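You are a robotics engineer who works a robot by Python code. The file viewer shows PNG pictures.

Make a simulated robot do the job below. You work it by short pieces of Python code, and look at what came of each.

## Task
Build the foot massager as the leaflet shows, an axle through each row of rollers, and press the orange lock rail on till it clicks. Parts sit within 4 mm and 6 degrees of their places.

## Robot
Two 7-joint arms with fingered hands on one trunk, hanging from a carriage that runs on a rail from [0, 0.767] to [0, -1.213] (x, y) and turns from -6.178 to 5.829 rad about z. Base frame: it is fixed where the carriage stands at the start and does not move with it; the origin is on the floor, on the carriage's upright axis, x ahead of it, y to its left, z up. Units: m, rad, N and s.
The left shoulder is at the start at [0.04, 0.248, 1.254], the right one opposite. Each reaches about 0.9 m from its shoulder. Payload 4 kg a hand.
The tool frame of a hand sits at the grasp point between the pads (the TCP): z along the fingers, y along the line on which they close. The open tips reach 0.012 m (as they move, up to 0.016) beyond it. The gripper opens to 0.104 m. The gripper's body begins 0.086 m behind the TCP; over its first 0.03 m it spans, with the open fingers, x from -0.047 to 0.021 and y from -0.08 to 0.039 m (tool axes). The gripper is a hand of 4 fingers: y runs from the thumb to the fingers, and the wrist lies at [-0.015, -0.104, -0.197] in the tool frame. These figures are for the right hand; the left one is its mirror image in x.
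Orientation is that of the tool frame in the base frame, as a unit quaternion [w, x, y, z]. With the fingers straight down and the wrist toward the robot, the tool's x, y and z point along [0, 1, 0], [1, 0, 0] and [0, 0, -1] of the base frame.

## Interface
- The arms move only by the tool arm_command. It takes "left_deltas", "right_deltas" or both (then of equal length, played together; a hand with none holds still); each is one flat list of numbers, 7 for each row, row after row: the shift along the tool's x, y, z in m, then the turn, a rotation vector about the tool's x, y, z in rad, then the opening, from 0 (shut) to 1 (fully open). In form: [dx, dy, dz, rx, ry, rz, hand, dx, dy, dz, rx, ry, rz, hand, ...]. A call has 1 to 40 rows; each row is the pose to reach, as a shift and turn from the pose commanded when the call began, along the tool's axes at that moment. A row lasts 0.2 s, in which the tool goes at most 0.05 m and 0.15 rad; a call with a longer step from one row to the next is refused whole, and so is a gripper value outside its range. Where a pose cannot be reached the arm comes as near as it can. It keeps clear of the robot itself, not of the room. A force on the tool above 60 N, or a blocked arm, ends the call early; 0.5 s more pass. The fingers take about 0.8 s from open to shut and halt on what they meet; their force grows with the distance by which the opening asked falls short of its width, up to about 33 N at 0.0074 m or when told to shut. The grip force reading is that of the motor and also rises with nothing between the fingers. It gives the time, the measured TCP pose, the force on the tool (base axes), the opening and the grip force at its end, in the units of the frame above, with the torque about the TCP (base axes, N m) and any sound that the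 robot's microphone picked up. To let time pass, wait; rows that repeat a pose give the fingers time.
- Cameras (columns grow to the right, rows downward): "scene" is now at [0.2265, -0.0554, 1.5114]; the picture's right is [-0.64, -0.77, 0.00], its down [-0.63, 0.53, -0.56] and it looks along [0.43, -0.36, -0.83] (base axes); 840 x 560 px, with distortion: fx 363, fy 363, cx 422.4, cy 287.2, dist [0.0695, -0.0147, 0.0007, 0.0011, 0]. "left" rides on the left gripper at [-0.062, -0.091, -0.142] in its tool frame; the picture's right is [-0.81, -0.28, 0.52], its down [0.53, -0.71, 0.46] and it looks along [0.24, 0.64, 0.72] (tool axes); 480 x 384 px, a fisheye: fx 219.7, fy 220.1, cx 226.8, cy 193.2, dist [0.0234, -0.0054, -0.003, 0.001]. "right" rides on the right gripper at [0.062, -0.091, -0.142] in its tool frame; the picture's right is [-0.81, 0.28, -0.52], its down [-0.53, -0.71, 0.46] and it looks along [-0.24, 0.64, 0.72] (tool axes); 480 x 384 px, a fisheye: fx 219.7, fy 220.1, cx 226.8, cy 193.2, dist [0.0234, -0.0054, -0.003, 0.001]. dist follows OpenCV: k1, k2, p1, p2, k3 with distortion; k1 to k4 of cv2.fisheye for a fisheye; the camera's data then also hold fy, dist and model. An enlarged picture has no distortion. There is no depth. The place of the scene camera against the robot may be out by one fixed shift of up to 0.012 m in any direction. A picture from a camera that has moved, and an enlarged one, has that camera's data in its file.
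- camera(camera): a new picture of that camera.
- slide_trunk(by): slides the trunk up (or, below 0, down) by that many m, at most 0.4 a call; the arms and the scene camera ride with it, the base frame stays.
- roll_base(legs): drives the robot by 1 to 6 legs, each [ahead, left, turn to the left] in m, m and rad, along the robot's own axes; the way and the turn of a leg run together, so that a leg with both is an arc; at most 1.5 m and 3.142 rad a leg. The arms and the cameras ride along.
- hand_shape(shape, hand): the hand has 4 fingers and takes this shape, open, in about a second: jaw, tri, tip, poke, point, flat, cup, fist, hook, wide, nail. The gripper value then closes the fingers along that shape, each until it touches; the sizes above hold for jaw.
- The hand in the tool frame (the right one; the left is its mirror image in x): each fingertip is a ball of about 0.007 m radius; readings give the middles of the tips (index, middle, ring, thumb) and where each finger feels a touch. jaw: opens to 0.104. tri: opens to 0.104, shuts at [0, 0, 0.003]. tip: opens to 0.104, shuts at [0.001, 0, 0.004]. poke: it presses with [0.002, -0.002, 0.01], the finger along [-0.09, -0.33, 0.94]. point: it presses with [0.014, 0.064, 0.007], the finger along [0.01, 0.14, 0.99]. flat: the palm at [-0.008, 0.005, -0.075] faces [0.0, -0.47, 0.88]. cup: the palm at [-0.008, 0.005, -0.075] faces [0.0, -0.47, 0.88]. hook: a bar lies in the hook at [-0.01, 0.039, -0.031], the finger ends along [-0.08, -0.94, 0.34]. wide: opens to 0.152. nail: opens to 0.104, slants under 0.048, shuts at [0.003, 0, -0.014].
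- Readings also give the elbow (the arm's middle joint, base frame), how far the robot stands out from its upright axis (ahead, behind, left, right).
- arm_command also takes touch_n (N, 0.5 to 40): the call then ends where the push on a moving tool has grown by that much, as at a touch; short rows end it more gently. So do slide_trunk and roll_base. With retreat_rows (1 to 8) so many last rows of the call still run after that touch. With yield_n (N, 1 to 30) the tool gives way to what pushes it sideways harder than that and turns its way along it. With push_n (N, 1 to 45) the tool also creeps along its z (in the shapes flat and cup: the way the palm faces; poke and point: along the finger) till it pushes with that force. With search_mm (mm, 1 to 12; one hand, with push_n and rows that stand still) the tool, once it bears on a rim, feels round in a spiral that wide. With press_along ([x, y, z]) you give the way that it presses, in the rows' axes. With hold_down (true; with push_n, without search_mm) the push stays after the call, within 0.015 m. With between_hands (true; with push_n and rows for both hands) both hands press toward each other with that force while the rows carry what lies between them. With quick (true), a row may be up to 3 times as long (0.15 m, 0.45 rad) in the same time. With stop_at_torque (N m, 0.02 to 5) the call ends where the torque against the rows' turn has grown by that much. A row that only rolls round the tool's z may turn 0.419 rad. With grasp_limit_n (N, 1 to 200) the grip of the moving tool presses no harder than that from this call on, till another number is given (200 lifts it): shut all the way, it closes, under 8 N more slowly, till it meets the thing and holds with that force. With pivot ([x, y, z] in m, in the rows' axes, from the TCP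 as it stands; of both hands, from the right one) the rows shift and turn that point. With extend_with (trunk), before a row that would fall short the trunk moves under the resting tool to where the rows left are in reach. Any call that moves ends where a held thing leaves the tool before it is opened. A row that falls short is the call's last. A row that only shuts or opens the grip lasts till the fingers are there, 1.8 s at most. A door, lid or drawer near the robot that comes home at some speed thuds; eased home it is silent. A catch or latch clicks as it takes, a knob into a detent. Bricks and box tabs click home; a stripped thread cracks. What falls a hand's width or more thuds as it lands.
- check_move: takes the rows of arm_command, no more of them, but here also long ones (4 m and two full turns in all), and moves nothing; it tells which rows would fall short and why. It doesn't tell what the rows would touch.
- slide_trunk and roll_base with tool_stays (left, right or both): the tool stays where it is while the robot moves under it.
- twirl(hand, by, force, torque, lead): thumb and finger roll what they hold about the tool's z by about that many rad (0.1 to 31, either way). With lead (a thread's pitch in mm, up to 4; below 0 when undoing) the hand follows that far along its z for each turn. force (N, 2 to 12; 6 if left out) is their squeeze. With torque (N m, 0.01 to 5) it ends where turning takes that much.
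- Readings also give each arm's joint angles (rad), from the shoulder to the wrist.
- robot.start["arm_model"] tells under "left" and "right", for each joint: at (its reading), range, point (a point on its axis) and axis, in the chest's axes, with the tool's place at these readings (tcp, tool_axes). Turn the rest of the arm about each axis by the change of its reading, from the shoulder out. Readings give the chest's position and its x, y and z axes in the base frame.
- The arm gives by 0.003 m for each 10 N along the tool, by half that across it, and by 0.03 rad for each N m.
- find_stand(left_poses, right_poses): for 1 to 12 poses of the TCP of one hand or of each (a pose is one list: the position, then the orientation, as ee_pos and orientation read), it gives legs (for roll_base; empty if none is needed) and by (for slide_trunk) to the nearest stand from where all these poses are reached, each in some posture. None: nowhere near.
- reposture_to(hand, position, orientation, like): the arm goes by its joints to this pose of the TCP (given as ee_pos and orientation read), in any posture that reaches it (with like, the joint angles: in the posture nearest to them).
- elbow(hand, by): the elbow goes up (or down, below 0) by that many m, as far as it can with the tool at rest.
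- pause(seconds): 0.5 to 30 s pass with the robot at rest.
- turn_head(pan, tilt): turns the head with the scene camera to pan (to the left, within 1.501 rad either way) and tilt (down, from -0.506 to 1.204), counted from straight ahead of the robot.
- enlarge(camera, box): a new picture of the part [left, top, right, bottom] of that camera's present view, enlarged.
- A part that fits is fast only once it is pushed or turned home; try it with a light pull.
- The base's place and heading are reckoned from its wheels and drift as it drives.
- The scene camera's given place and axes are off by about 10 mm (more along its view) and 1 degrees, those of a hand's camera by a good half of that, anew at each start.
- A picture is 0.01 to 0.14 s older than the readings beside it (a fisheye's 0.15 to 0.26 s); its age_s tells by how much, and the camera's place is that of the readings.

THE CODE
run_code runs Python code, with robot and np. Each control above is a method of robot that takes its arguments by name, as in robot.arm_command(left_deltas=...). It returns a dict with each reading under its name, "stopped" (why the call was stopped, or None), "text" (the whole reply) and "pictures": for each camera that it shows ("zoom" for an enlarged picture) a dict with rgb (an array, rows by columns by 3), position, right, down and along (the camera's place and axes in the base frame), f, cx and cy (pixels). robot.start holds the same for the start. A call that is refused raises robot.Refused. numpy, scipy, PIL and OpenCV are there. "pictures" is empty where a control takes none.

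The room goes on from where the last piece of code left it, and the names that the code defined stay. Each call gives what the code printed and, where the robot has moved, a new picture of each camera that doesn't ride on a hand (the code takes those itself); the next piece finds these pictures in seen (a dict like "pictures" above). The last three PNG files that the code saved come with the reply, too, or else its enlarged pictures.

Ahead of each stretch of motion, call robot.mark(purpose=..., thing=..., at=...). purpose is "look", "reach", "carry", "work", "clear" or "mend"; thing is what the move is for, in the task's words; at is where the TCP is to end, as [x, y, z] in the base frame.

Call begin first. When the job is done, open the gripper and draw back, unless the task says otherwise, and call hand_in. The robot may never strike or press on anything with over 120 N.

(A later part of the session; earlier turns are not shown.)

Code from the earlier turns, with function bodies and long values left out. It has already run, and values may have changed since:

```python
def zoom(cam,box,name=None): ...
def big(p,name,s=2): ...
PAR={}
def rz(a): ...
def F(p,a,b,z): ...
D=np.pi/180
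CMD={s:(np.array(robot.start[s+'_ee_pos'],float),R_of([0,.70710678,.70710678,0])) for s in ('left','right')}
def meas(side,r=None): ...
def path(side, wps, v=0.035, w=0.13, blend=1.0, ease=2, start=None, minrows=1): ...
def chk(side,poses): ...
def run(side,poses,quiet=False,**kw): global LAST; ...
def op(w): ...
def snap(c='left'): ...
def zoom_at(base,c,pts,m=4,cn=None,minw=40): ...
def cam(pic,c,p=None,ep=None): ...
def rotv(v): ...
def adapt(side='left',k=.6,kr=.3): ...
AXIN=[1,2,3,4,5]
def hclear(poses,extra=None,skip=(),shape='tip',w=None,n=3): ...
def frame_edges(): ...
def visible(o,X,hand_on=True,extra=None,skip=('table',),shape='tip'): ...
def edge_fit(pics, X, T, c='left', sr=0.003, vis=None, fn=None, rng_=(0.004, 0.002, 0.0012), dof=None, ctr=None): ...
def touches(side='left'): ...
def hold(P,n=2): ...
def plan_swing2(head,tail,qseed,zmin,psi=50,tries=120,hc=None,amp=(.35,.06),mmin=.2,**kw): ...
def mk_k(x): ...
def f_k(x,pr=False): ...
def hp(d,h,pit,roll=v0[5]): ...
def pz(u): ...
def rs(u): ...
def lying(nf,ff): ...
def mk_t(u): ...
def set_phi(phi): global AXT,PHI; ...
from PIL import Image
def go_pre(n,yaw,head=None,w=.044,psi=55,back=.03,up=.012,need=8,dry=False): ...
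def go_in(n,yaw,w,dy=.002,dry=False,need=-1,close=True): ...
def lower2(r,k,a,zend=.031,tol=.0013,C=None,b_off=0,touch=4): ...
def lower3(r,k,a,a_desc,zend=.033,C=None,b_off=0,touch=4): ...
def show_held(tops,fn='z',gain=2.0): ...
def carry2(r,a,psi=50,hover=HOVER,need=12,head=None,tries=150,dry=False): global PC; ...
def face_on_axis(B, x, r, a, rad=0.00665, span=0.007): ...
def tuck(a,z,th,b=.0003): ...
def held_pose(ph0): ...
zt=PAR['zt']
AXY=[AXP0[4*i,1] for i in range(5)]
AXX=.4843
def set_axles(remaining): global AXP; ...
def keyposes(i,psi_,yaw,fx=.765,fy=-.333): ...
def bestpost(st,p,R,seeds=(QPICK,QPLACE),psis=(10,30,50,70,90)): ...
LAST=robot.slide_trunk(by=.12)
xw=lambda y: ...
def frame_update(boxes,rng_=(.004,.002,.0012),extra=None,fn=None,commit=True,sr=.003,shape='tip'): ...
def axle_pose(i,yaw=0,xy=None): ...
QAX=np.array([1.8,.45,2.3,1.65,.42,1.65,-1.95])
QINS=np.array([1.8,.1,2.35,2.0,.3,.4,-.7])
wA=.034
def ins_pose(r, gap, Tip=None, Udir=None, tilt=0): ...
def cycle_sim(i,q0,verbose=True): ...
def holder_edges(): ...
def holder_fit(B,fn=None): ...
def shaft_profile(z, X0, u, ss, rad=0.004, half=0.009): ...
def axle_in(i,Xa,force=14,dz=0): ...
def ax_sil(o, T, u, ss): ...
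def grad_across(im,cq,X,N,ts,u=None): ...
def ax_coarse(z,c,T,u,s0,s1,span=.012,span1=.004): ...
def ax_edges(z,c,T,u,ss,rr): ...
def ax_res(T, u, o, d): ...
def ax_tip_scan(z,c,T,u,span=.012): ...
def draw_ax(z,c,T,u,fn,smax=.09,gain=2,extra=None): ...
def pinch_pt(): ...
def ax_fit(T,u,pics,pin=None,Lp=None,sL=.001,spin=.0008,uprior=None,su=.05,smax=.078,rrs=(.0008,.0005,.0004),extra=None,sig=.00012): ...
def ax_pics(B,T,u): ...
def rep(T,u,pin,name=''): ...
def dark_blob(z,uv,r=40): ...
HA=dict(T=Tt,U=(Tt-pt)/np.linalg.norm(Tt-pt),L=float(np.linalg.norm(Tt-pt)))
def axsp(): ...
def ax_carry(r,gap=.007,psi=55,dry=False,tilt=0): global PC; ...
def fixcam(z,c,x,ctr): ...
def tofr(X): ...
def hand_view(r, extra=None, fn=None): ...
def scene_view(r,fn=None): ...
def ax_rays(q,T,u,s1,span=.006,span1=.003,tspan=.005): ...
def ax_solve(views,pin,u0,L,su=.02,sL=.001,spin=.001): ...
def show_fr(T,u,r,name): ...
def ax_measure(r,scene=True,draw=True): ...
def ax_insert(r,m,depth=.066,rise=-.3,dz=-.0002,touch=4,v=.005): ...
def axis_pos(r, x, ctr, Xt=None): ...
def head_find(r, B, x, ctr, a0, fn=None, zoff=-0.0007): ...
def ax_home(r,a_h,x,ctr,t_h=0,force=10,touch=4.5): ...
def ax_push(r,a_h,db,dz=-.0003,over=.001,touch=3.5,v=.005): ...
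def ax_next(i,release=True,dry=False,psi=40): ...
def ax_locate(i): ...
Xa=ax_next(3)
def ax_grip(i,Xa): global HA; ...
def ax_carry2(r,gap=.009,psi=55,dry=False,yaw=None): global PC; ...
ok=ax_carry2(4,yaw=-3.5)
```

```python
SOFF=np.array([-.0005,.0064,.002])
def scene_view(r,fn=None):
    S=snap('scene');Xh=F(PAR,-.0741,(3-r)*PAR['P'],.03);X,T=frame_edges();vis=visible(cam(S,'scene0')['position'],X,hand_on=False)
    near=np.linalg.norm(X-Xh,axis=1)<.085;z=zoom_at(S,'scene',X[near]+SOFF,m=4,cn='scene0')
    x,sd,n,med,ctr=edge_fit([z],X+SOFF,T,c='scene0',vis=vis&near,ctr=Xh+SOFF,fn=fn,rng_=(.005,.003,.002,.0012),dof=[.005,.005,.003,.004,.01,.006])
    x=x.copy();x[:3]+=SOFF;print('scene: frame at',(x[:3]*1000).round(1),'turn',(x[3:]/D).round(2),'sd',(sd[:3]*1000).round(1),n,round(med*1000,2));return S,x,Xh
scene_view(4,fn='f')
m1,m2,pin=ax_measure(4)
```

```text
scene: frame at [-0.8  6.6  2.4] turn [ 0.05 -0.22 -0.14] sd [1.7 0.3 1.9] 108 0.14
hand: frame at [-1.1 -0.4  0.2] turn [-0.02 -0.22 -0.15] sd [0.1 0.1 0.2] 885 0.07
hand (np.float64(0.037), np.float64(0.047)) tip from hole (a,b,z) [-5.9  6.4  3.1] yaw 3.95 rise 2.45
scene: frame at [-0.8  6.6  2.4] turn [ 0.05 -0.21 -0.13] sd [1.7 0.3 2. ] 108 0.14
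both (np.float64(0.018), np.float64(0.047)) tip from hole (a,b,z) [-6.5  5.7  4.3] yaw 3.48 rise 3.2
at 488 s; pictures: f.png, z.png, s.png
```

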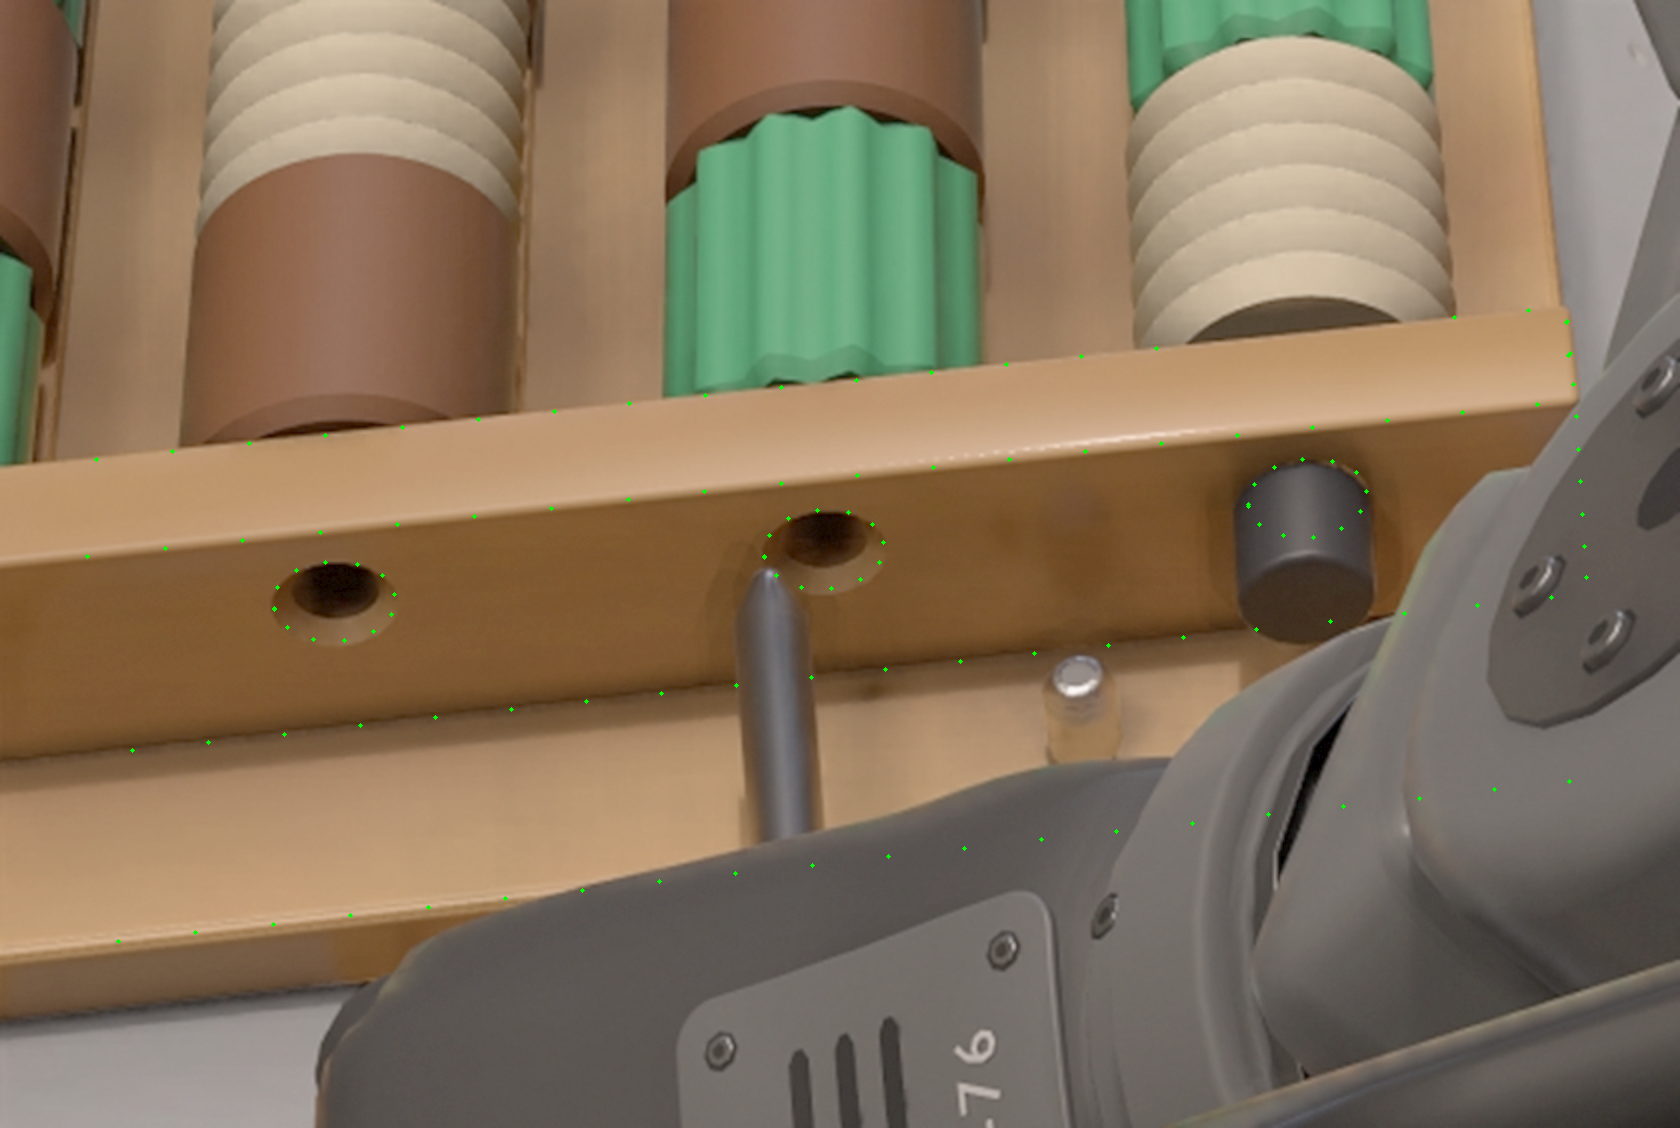

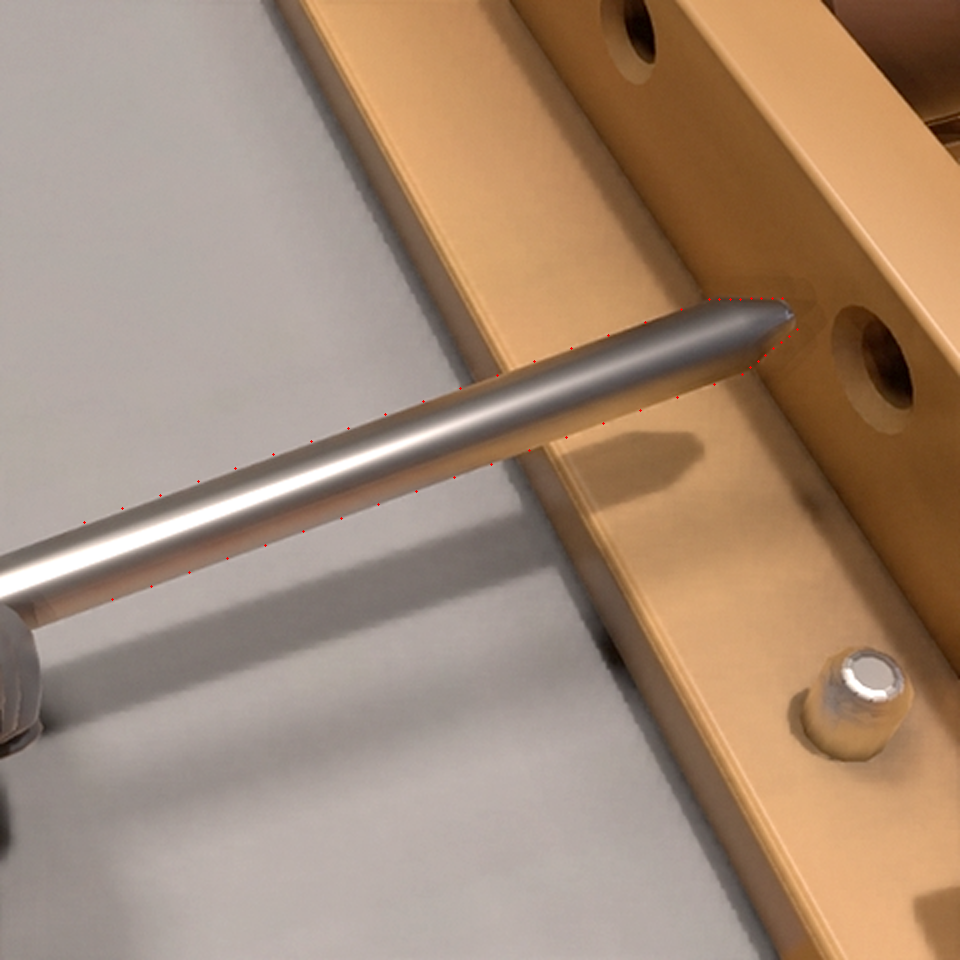

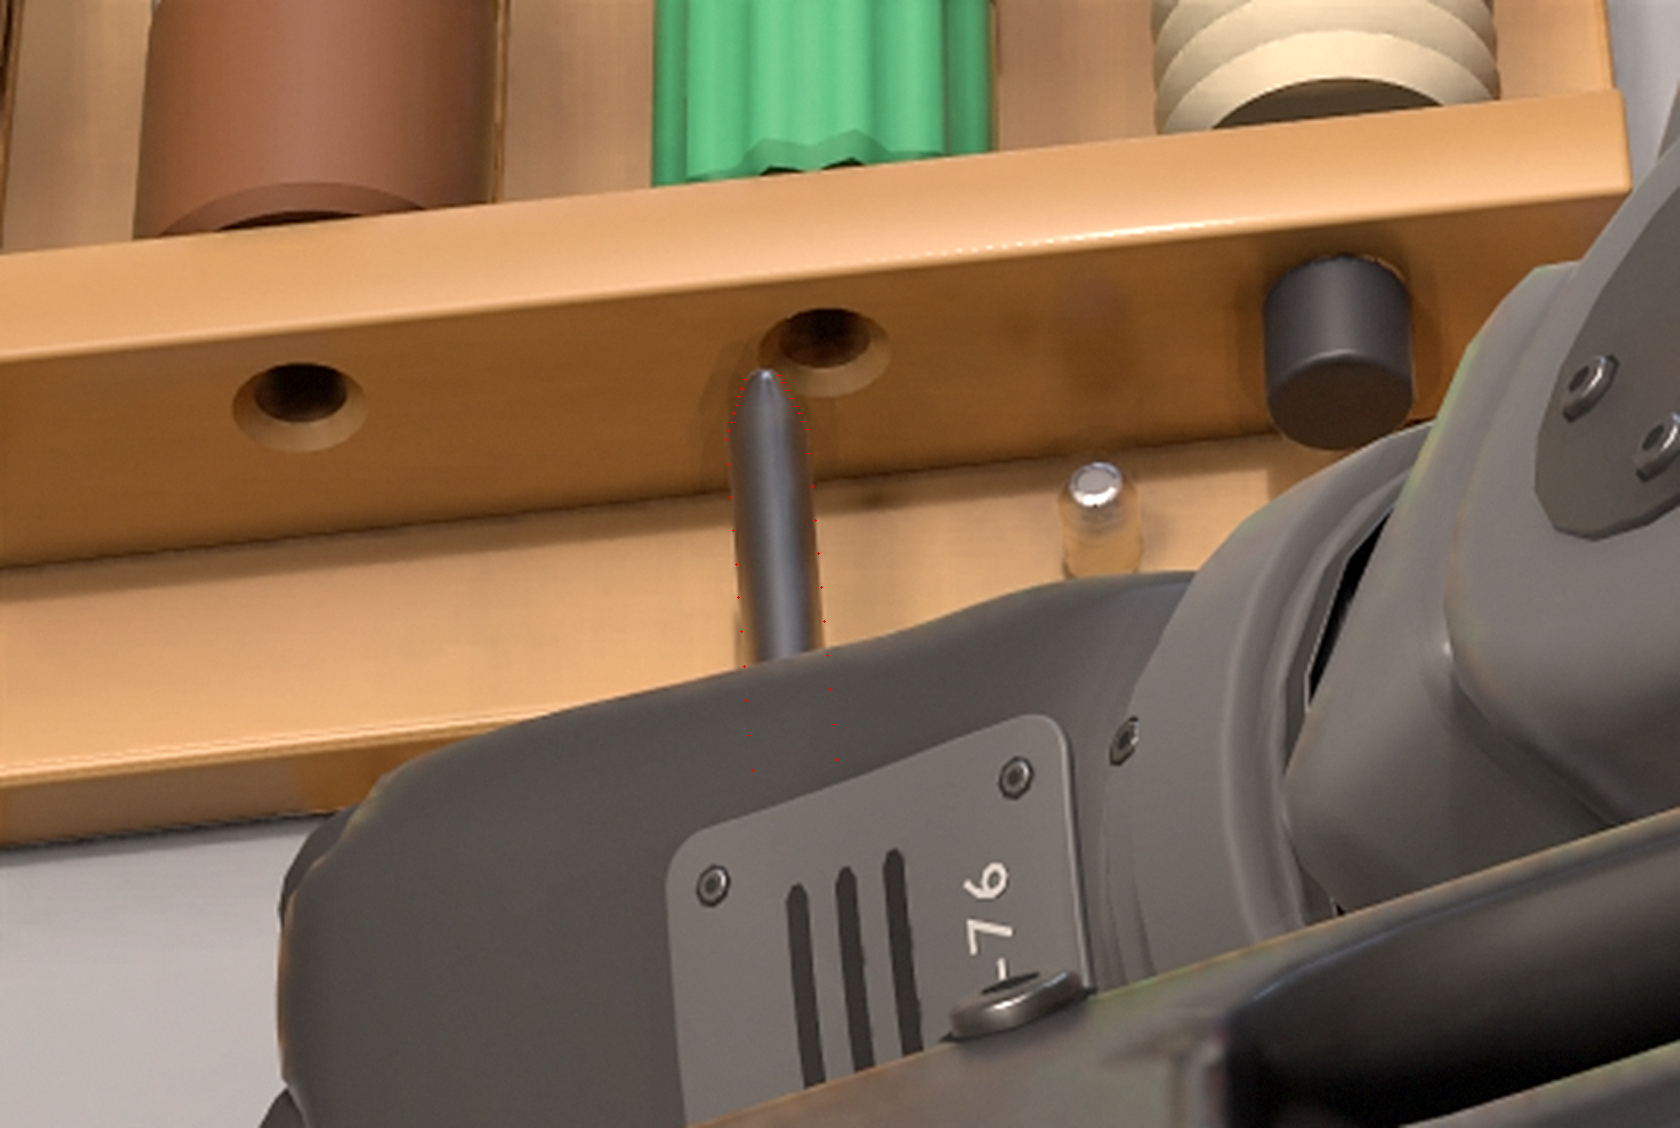

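```python
def ax_back(r):
    B,x,ctr=hand_view(r,extra=axsp());l=axis_pos(r,x,ctr,pinch_pt());depth=HA['L']+l[0];print('pinch',(l*1000).round(1),'depth',round(depth*1000,1))
    if depth<.068: print('!! shallow');return None
    pc,Rc=CMD['left'];l0=axis_pos(r,x,ctr,np.array([-.001,-.001,.003]));a0=depth-.1465;tgt=np.array([a0-.008-.002,0,-.001]);p2=pc+rz(PAR['fyaw'])@(tgt-l0)
    run('left',[(pc,Rc,op(.03))],quiet=True)
    robot.mark(purpose='reach',thing='axle head',at=p2.tolist())
    if not run('left',hold(path('left',[(p2,Rc,op(.03))],v=.018,blend=.6),1)): return None
    B,x,ctr=hand_view(r);big(B,'l');a_h,t_h,_=head_find(r,B,x,ctr,a0,fn='z');print('pinch',(axis_pos(r,x,ctr,np.array([-.001,-.001,.003]))*1000).round(1));return a_h,t_h,x,ctr
ok=ax_insert(4,m2,depth=.076)
res=ax_back(4) if ok else None
```

```text
t493.3 stop=None pos=[ 0.6768 -0.3705  0.7872] err=[-1.   1.  -0.8] rerr=[ 0.  -0.2  0.3] F=[-1.0, -0.1, 0.6] w=0.0 g=13.8 q=[1.77, 0.248, 2.229, 1.944, 0.539, 0.387, -1.087] el=[0.3604, -0.5997, 1.1986] chest=[-0.001, -0.2631, 1.1569]
    ['left_touch: [[-0.0023, 0.0022, 0.0066], -, -, [0.0003, -0.0047, 0.0049]]', "left joints allow a turn about the tool's z of: [3.316, -4.189]"]
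[-1.12, 0.85, 0.66] [-0.02, -0.03, 0.02] [[-0.0017, 0.0061, 0.0047], [0.0082, -0.0023, -0.0583], [0.0251, -0.0052, -0.0649], [-0.0007, -0.0093, 0.0025]]
hand: frame at [-0.2 -0.2 -0.7] turn [ 0.09 -0.45 -0.2 ] sd [0.1 0.1 0.3] 646 0.13
pinch [-14.6   0.6  -0.2] depth 73.6
t496.4 stop=None pos=[ 0.6093 -0.3721  0.785 ] err=[-1.2  0.7  0.3] rerr=[ 0.  -0.4  0.3] F=[-0.3, -1.2, 0.2] w=0.0307 g=0.0 q=[1.81, 0.113, 2.314, 2.128, 0.578, 0.309, -1.028] el=[0.3143, -0.6133, 1.2125] chest=[-0.001, -0.2632, 1.1569]
    ["left joints allow a turn about the tool's z of: [6.283, -4.189]"]
hand: frame at [-1.2  0.1  0.8] turn [ 0.03 -0.13 -0.08] sd [0.1 0.1 0.2] 915 0.08
head underside at -74.9 across -1.3 score 0.38
pinch [-82.2  -0.6  -1.2]
at 496 s; pictures: scene, l.png, z.png
```

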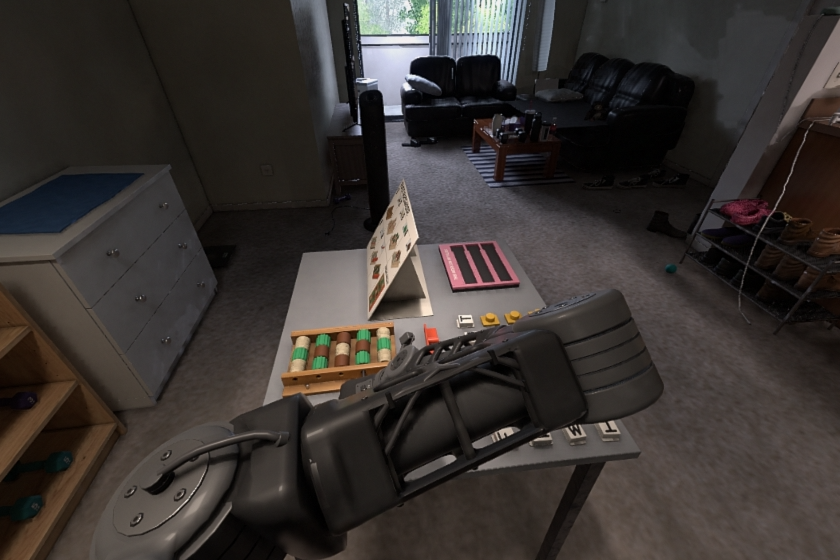

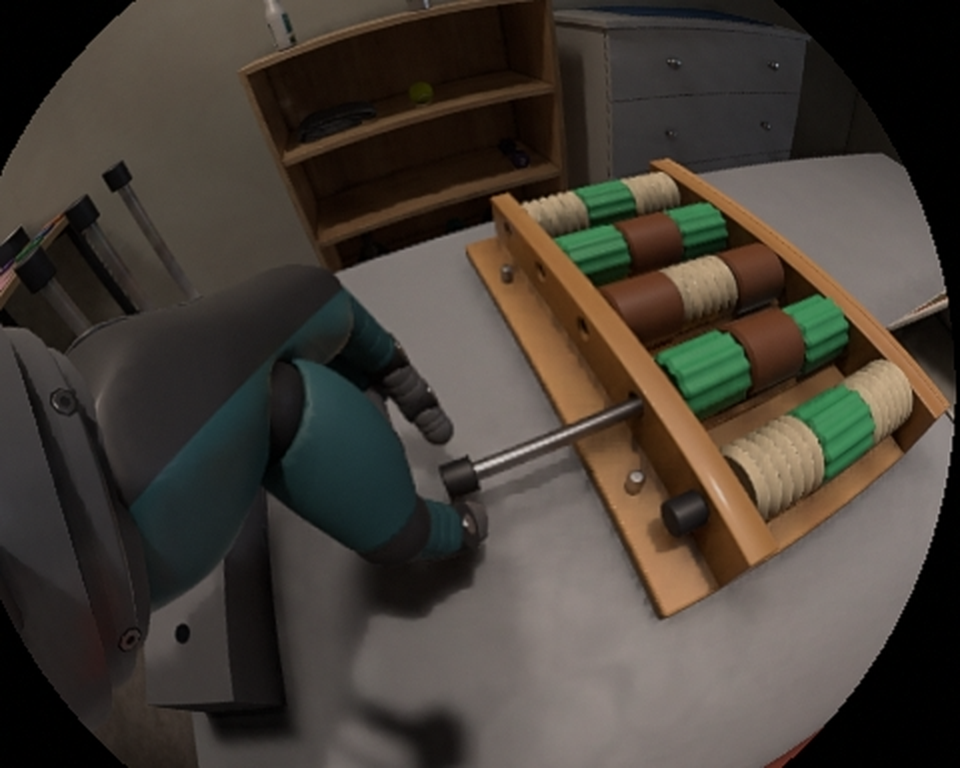

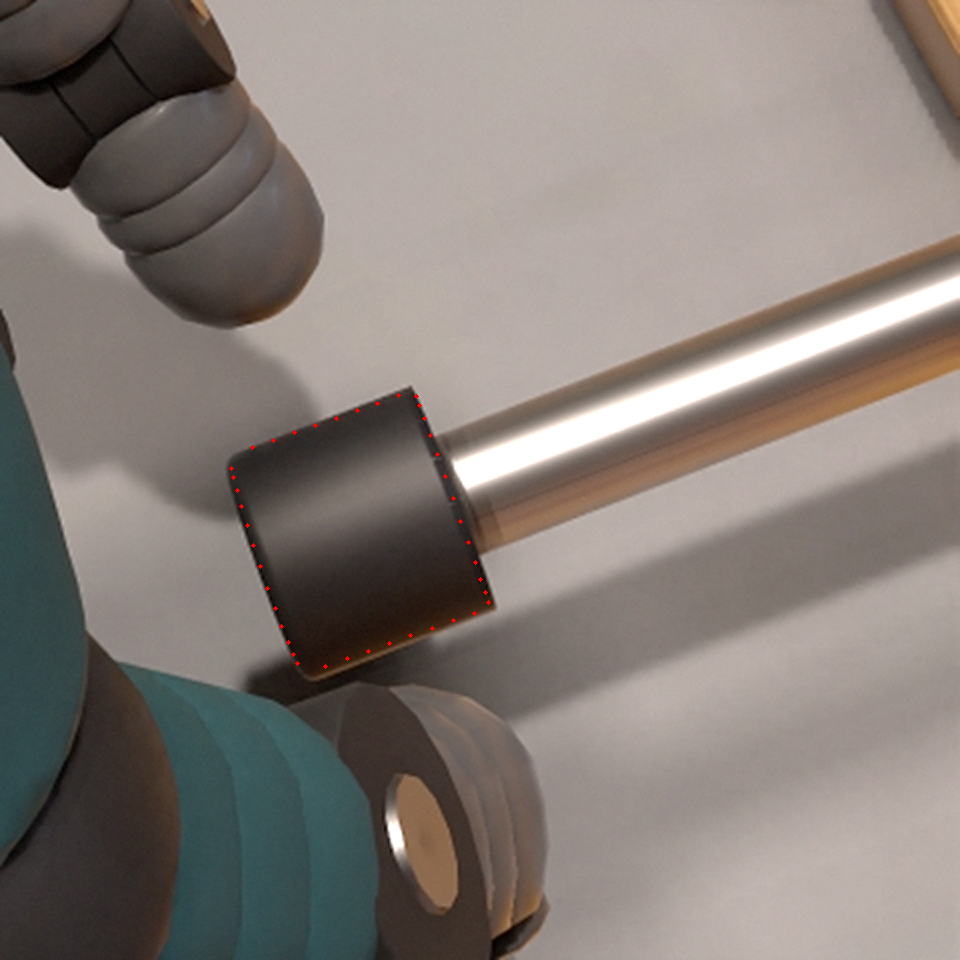

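```python
def ax_finish(r,res):
    a_h,t_h,x,ctr=res;a2,t2,l=ax_home(r,a_h,x,ctr,t_h*.5)
    if len(touches())!=2 or not .006<LAST['left_width']<.014: print('!! odd grip');return None
    zh=(t2-.86*l[1])/.5;print('head height off',round(zh*1000,1))
    return ax_push(r,a2,-l[1],dz=-.0002-np.clip(.5*zh,-.002,.001))
out=ax_finish(4,res)
```

```text
adjust [-0.7  0.1  0.7]
t497.9 stop=None pos=[ 0.6095 -0.3721  0.785 ] err=[-1.   0.7  0.3] rerr=[ 0.1 -0.2  0.3] F=[0.1, 0.0, 0.1] w=0.0102 g=9.2 q=[1.808, 0.115, 2.314, 2.126, 0.578, 0.309, -1.028] el=[0.3163, -0.6127, 1.2133] chest=[-0.001, -0.2632, 1.1569]
    ['left_touch: [[-0.0014, 0.007, 0.0039], -, -, [0.0002, -0.0079, 0.0028]]', "left joints allow a turn about the tool's z of: [6.283, -4.189]"]
[[-0.0011, 0.0111, 0.0044], [0.0081, -0.004, -0.0518], [0.0248, -0.0069, -0.0601], [0.0003, -0.0129, 0.0033]]
hand: frame at [-0.9  0.1  1.5] turn [-0.02 -0.1  -0.09] sd [0.1 0.1 0.2] 911 0.08
head underside at -74.8 across 1.4 score 0.31
pinch [-82.6  -0.1  -2.5]
head height off 2.9
!! ended short stopped in row 16 (left hand): the force on the tool changed by as much as was asked; the commanded pose now lies on the row's line, as far along as the tool got [-10.6  -0.1   0.9]
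t501.6 stop=stopped in row 16 (left hand): the force on the tool changed by as much as was asked; the commanded pose now lies on the row's line, as far along as the tool got pos=[ 0.6757 -0.3723  0.7844] err=[0. 0. 0.] rerr=[0. 0. 0.] F=[1.1, 0.4, 0.9] w=0.0103 g=10.2 q=[1.759, 0.246, 2.236, 1.939, 0.546, 0.386, -1.082] el=[0.3593, -0.6034, 1.1992] chest=[-0.0007, -0.2632, 1.157]
    ['left_touch: [[-0.0011, 0.0061, 0.004], -, -, [-0.0008, -0.0096, 0.0029]]', "left joints allow a turn about the tool's z of: [3.316, -4.189]", "stopped in row 16 (left hand): the force on the tool changed by as much as was asked; the commanded pose now lies on the row's line, as far along as the tool got"]
None
hand: frame at [-0.4 -0.2 -1.2] turn [ 0.14 -0.43 -0.08] sd [0.1 0.1 0.3] 680 0.11
pinch [-16.5  -1.6  -0.4]
at 502 s; pictures: scene, l.png, z.png
```

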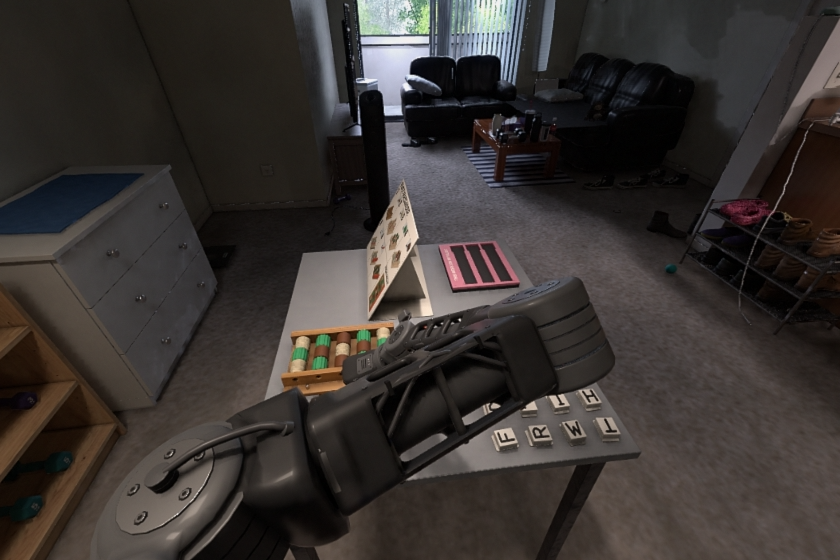

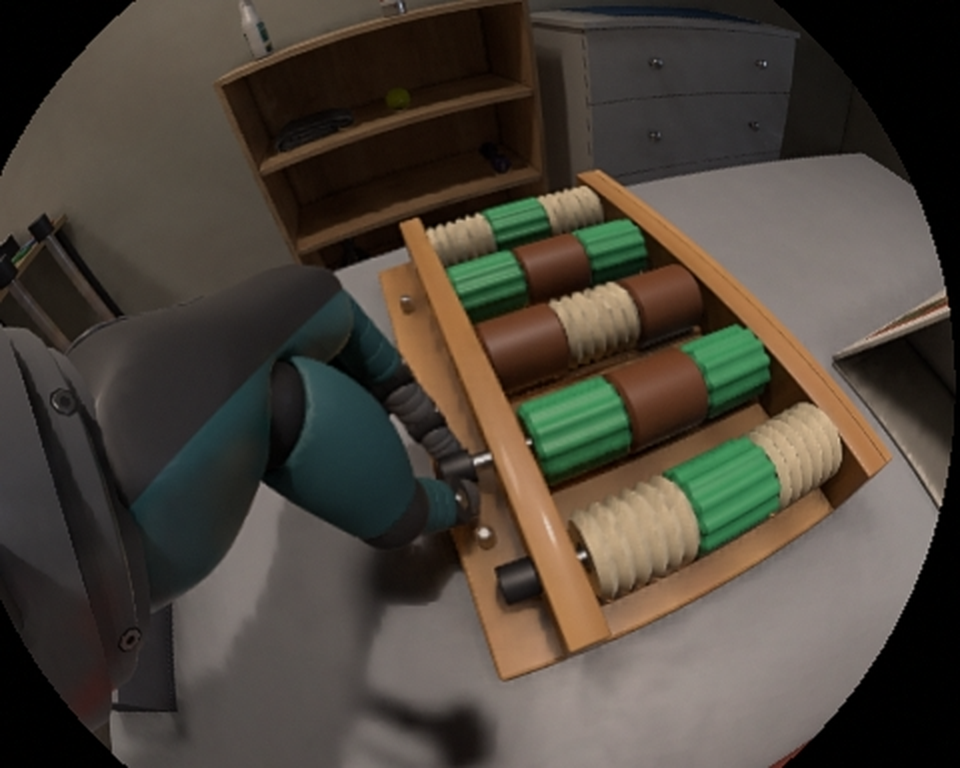

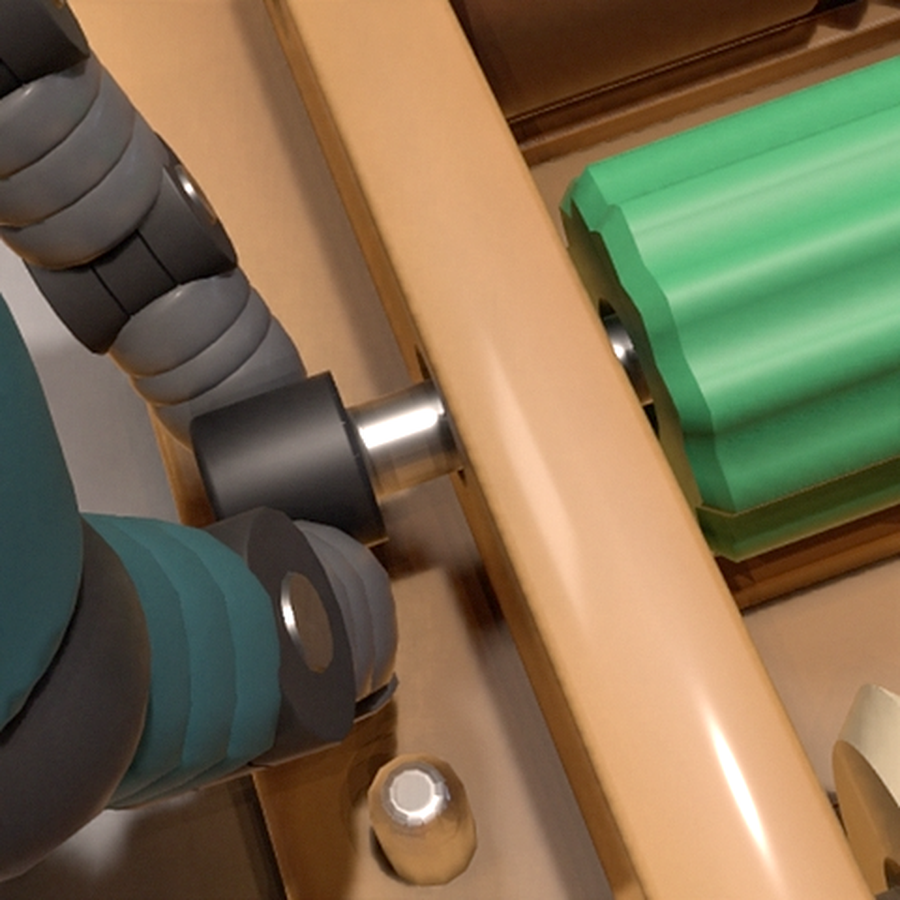

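```python
ok,B,x,ctr,l=out
a3,t3,_=head_find(4,B,x,ctr,-.0085)
r_=robot.pause(seconds=.5) if False else None
pc,Rc=CMD['left'];Rz=rz(PAR['fyaw'])
P=path('left',[(pc+Rz@np.array([.001,.0006,-.0015]),Rc),(pc+Rz@np.array([-a3+.0015,.0008,-.0018]),Rc)],v=.002,blend=.5)
ok=run('left',hold(P,3),touch_n=5);print(LAST.get('left_mean force'))
B,x,ctr=hand_view(4);l=axis_pos(4,x,ctr,pinch_pt());print('pinch',(l*1000).round(1));big(B,'l')
Z=zoom('left',[200,190,290,270]);Image.fromarray(np.clip(255*(Z['rgb']/255.*1.6)**.8,0,255).astype(np.uint8)).resize((900,900),Image.LANCZOS).save('z.png')
```

```text
head underside at -8.6 across 1.1 score 0.26
!! ended short stopped in row 4 (left hand): the force on the tool changed by as much as was asked; the commanded pose now lies on the row's line, as far along as the tool got [-8.7 -1.  -0.8]
t502.9 stop=stopped in row 4 (left hand): the force on the tool changed by as much as was asked; the commanded pose now lies on the row's line, as far along as the tool got pos=[ 0.6771 -0.3724  0.7818] err=[0. 0. 0.] rerr=[0. 0. 0.] F=[0.4, -0.6, 4.0] w=0.0103 g=10.4 q=[1.758, 0.25, 2.238, 1.937, 0.545, 0.382, -1.082] el=[0.3615, -0.6015, 1.199] chest=[-0.0007, -0.2634, 1.157]
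    ['left_touch: [[-0.0006, 0.0071, 0.0032], -, -, [-0.0013, -0.0086, 0.0023]]', "left joints allow a turn about the tool's z of: [6.109, -4.189]", "stopped in row 4 (left hand): the force on the tool changed by as much as was asked; the commanded pose now lies on the row's line, as far along as the tool got"]
None
hand: frame at [-0.1  0.4 -0.6] turn [ 0.18 -0.54 -0.09] sd [0.1 0.1 0.3] 671 0.11
pinch [-15.6  -1.4  -2.9]
at 503 s; pictures: scene, l.png, z.png
```

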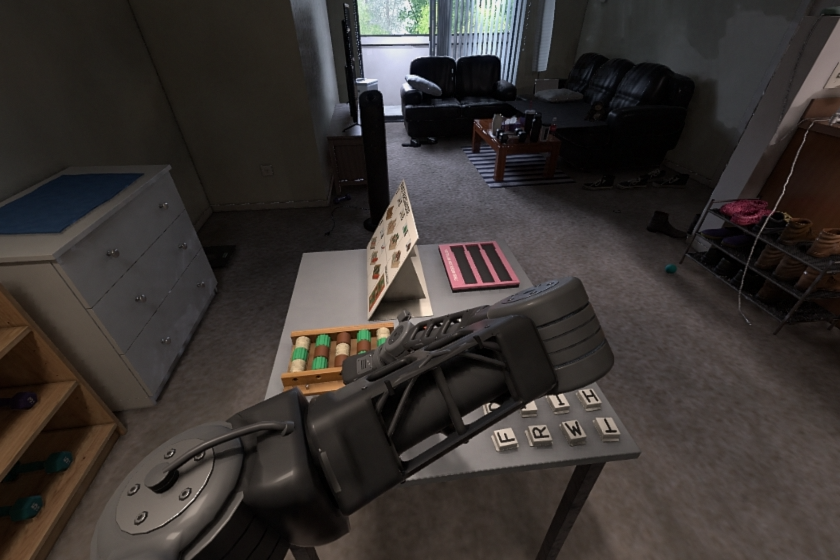

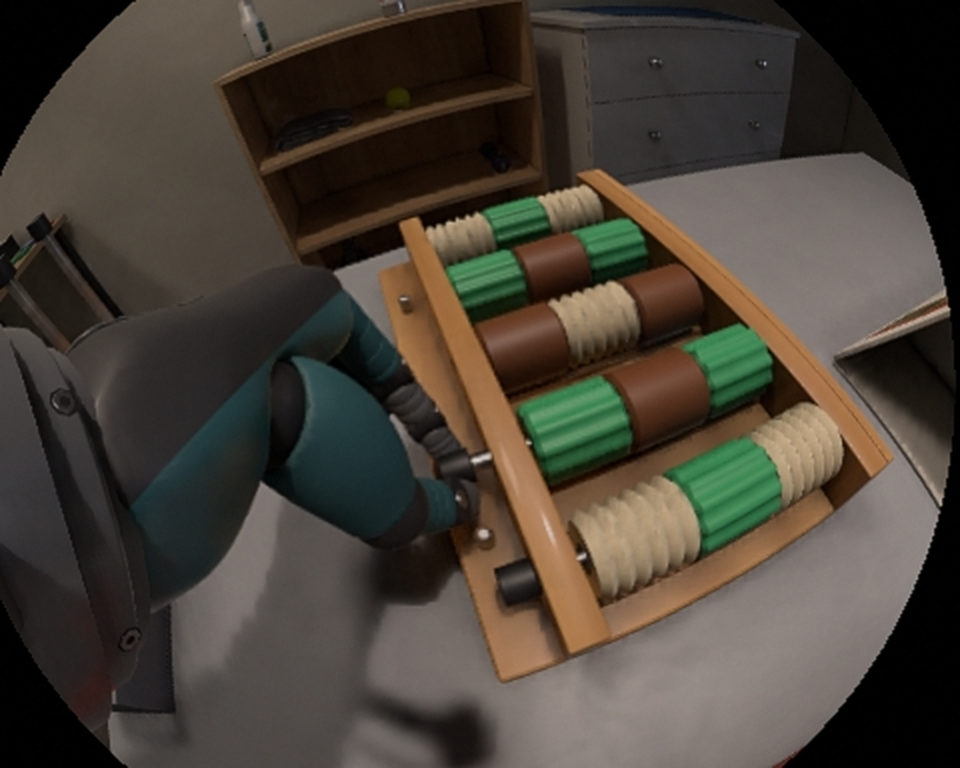

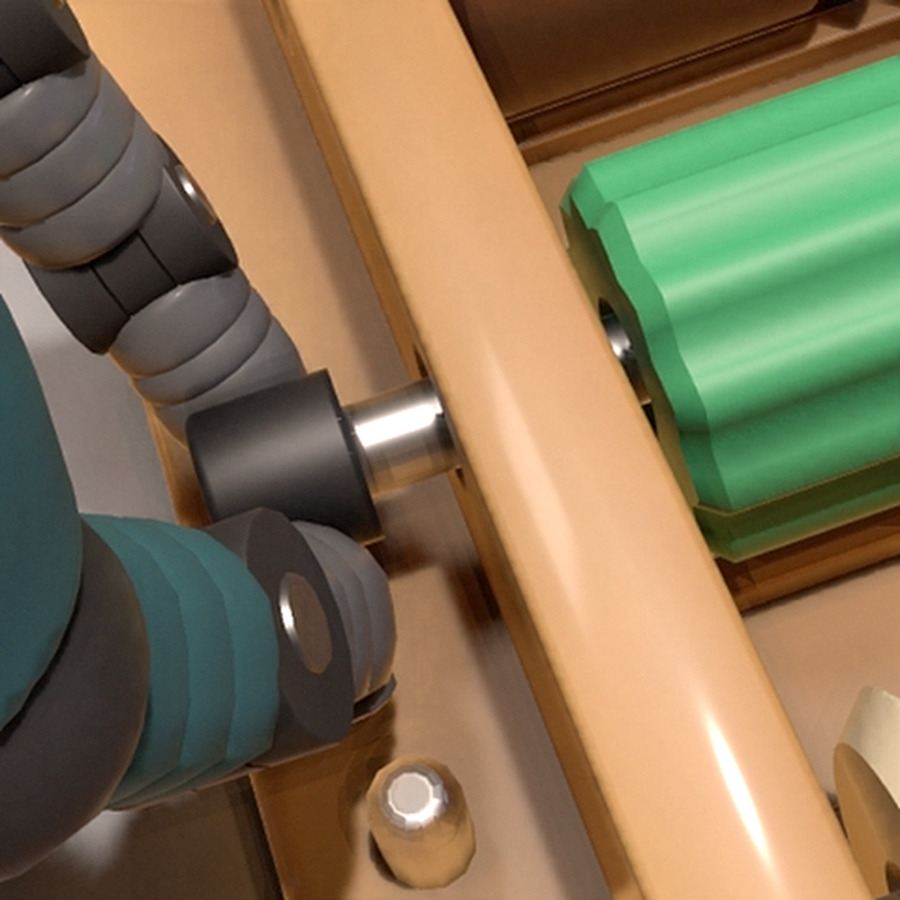

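```python
pc,Rc=CMD['left'];Rz=rz(PAR['fyaw'])
P=path('left',[(pc+Rz@np.array([.002,.0003,.0012]),Rc),(pc+Rz@np.array([.0086+.0012,.0005,.0014]),Rc)],v=.0025,blend=.5)
ok=run('left',hold(P,3),touch_n=8);print(LAST.get('left_mean force'))
B,x,ctr=hand_view(4);l=axis_pos(4,x,ctr,pinch_pt());print('pinch',(l*1000).round(1));big(B,'l')
Z=zoom('left',[200,190,290,270]);Image.fromarray(np.clip(255*(Z['rgb']/255.*1.6)**.8,0,255).astype(np.uint8)).resize((900,900),Image.LANCZOS).save('z.png')
```

```text
t504.8 stop=None pos=[ 0.6832 -0.3704  0.784 ] err=[-3.7  1.4  0.8] rerr=[-0.1 -0.  -0. ] F=[-3.1, -0.5, 2.5] w=0.0103 g=10.4 q=[1.756, 0.269, 2.229, 1.915, 0.538, 0.393, -1.089] el=[0.3673, -0.6006, 1.1976] chest=[-0.0012, -0.2634, 1.157]
    ['left_touch: [[-0.0002, 0.0067, 0.0035], -, -, [0.0, -0.0081, 0.0028]]', "left joints allow a turn about the tool's z of: [3.316, -4.189]"]
[-2.23, -1.14, 1.66]
hand: frame at [-0.9 -0.2  0.5] turn [ 0.04 -0.22 -0.19] sd [0.1 0.1 0.3] 607 0.08
pinch [-9.4  1.2 -2.6]
at 505 s; pictures: scene, l.png, z.png
```

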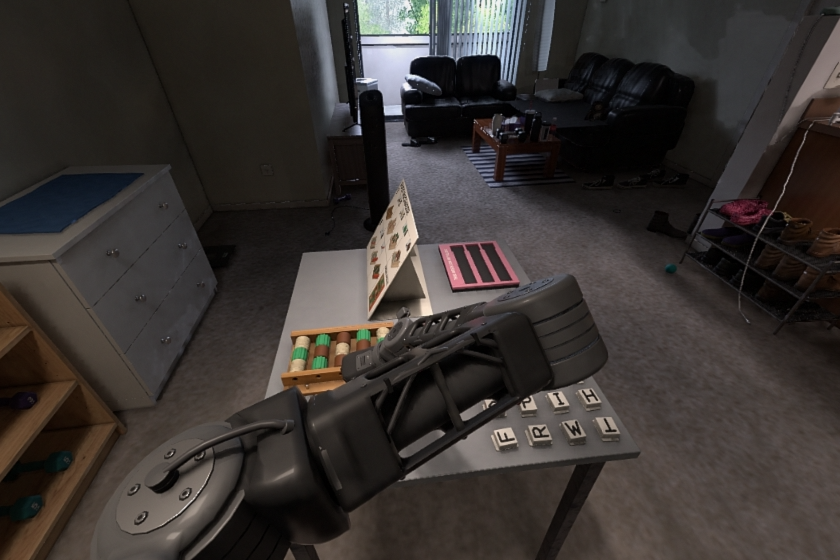

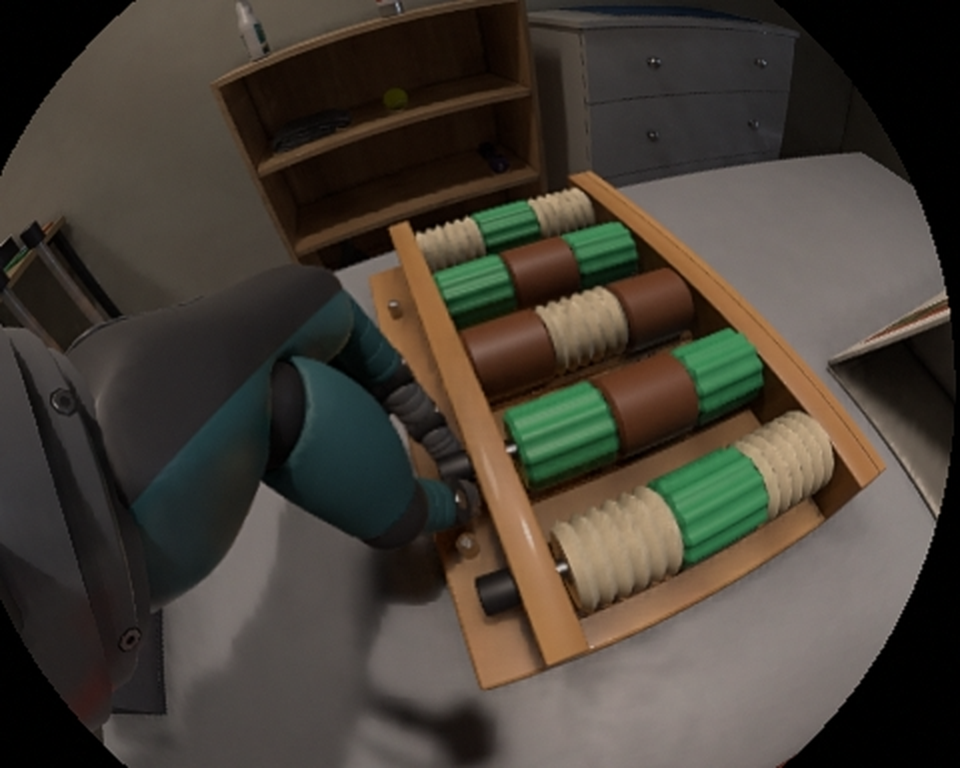

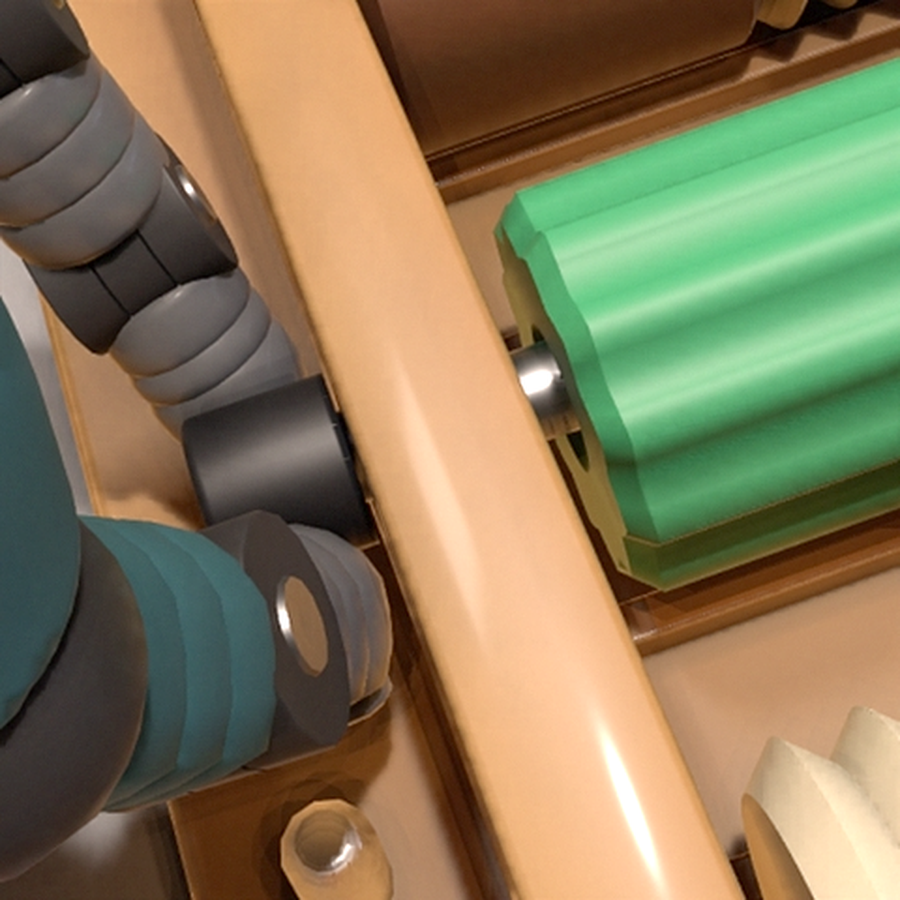

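```python
def ax_next(i,psi=40):
    pc,Rc=CMD['left'];ea=rz(PAR['fyaw'])[:,0];adapt(k=.5,kr=.4);pc,Rc=CMD['left']
    robot.mark(purpose='clear',thing='axle',at=(pc+[-.01,0,.04]).tolist());run('left',[(pc,Rc,op(.023))],quiet=True);print(touches());pc,Rc=CMD['left']
    pk,Rk=axle_pose(i)
    head=[(pc-.002*ea+[0,0,.014],Rc,None,.4),(pc-.008*ea+[0,0,.035],Rc,op(wA))];tail=[(pk-.05*Rk[:,2],Rk,op(wA)),(pk-.02*Rk[:,2],Rk,op(wA),.6)]
    P=plan_swing2(head,tail,QAX,zt+.07,psi=psi,tries=60,hc=(15,4,2,{}))
    c=hclear(P[3:],n=3);t=chk('left',P).split('\n')[0];print(c,t)
    if 'every' not in t or c[0][0]<8: return None
    robot.mark(purpose='reach',thing='axle',at=pk.tolist())
    if not run('left',hold(P,1)): return None
    return ax_locate(i)
Xa=ax_next(2)
if Xa is not None: ok=ax_grip(2,Xa);big(snap(),'l')
```

```text
[]
plan 0.93 [0. 0. 0. 0. 0. 0. 0. 0. 0. 0.] 17 rows psi 35 {'e': np.float64(0.0001), 'm': 0.31, 'c': 0.154, 'q': array([ 2.02,  0.74,  2.25,  1.71,  0.06,  1.45, -1.86]), 'el': array([ 0.49, -0.5 ,  1.24]), 'dq': 0.09}
[(12, 'ax3', 13, 4), (20, 'ax2', 13, 0), (32, 'nearwall', 0, 4)] every row is in reach
t510.1 stop=None pos=[ 0.5066 -0.3105  0.8545] err=[ 1.   0.6 -0.2] rerr=[-0.4  0.1 -0.4] F=[0.1, -0.1, -0.3] w=0.0339 g=0.1 q=[2.025, 0.742, 2.251, 1.709, 0.051, 1.443, -1.866] el=[0.4915, -0.5011, 1.2386] chest=[-0.0009, -0.2632, 1.157]
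    ["left joints allow a turn about the tool's z of: [1.396, -0.873]"]
holder seen at [ 1.5 -0.7 -0. ] turn [ 0.2  -0.03  0.11] sd [0.3 0.4 0.2] 294 0.06
axle at [ 0.4858 -0.3126  0.7907] shaft offset [-0.2 -0.4] 0.035
t511.2 stop=None pos=[ 0.4893 -0.3103  0.8458] err=[1.6 2.1 0.6] rerr=[-0.4  0.1 -0.4] F=[0.3, -0.8, 0.6] w=0.0339 g=0.1 q=[2.016, 0.733, 2.285, 1.754, 0.063, 1.401, -1.841] el=[0.4882, -0.5076, 1.2394] chest=[-0.001, -0.2632, 1.157]
    ["left joints allow a turn about the tool's z of: [1.396, -1.047]"]
shaft in tool [ 0.2 -2.7  3.9]
t512.9 stop=None pos=[ 0.4896 -0.3102  0.846 ] err=[1.9 2.2 0.8] rerr=[-0.4  0.1 -0.4] F=[-0.2, 0.7, 2.9] w=0.0032 g=14.7 q=[2.016, 0.733, 2.283, 1.754, 0.063, 1.401, -1.843] el=[0.4876, -0.504, 1.2357] chest=[-0.001, -0.2632, 1.157]
    ['left_touch: [[-0.0031, 0.0021, 0.0053], -, -, [0.0009, -0.0046, 0.0046]]', "left joints allow a turn about the tool's z of: [1.396, -1.047]"]
[[-0.0042, 0.0063, 0.0034], [0.0095, -0.0042, -0.05], [0.0249, -0.0068, -0.0571], [-0.0002, -0.0097, 0.0034]]
holder seen at [1.7 0.  1.5] turn [0.17 0.03 0.1 ] sd [0.3 0.4 0.2] 290 0.06
L 84.7 psi 65.4 yaw 0.1
at 513 s; pictures: scene, l.png
```

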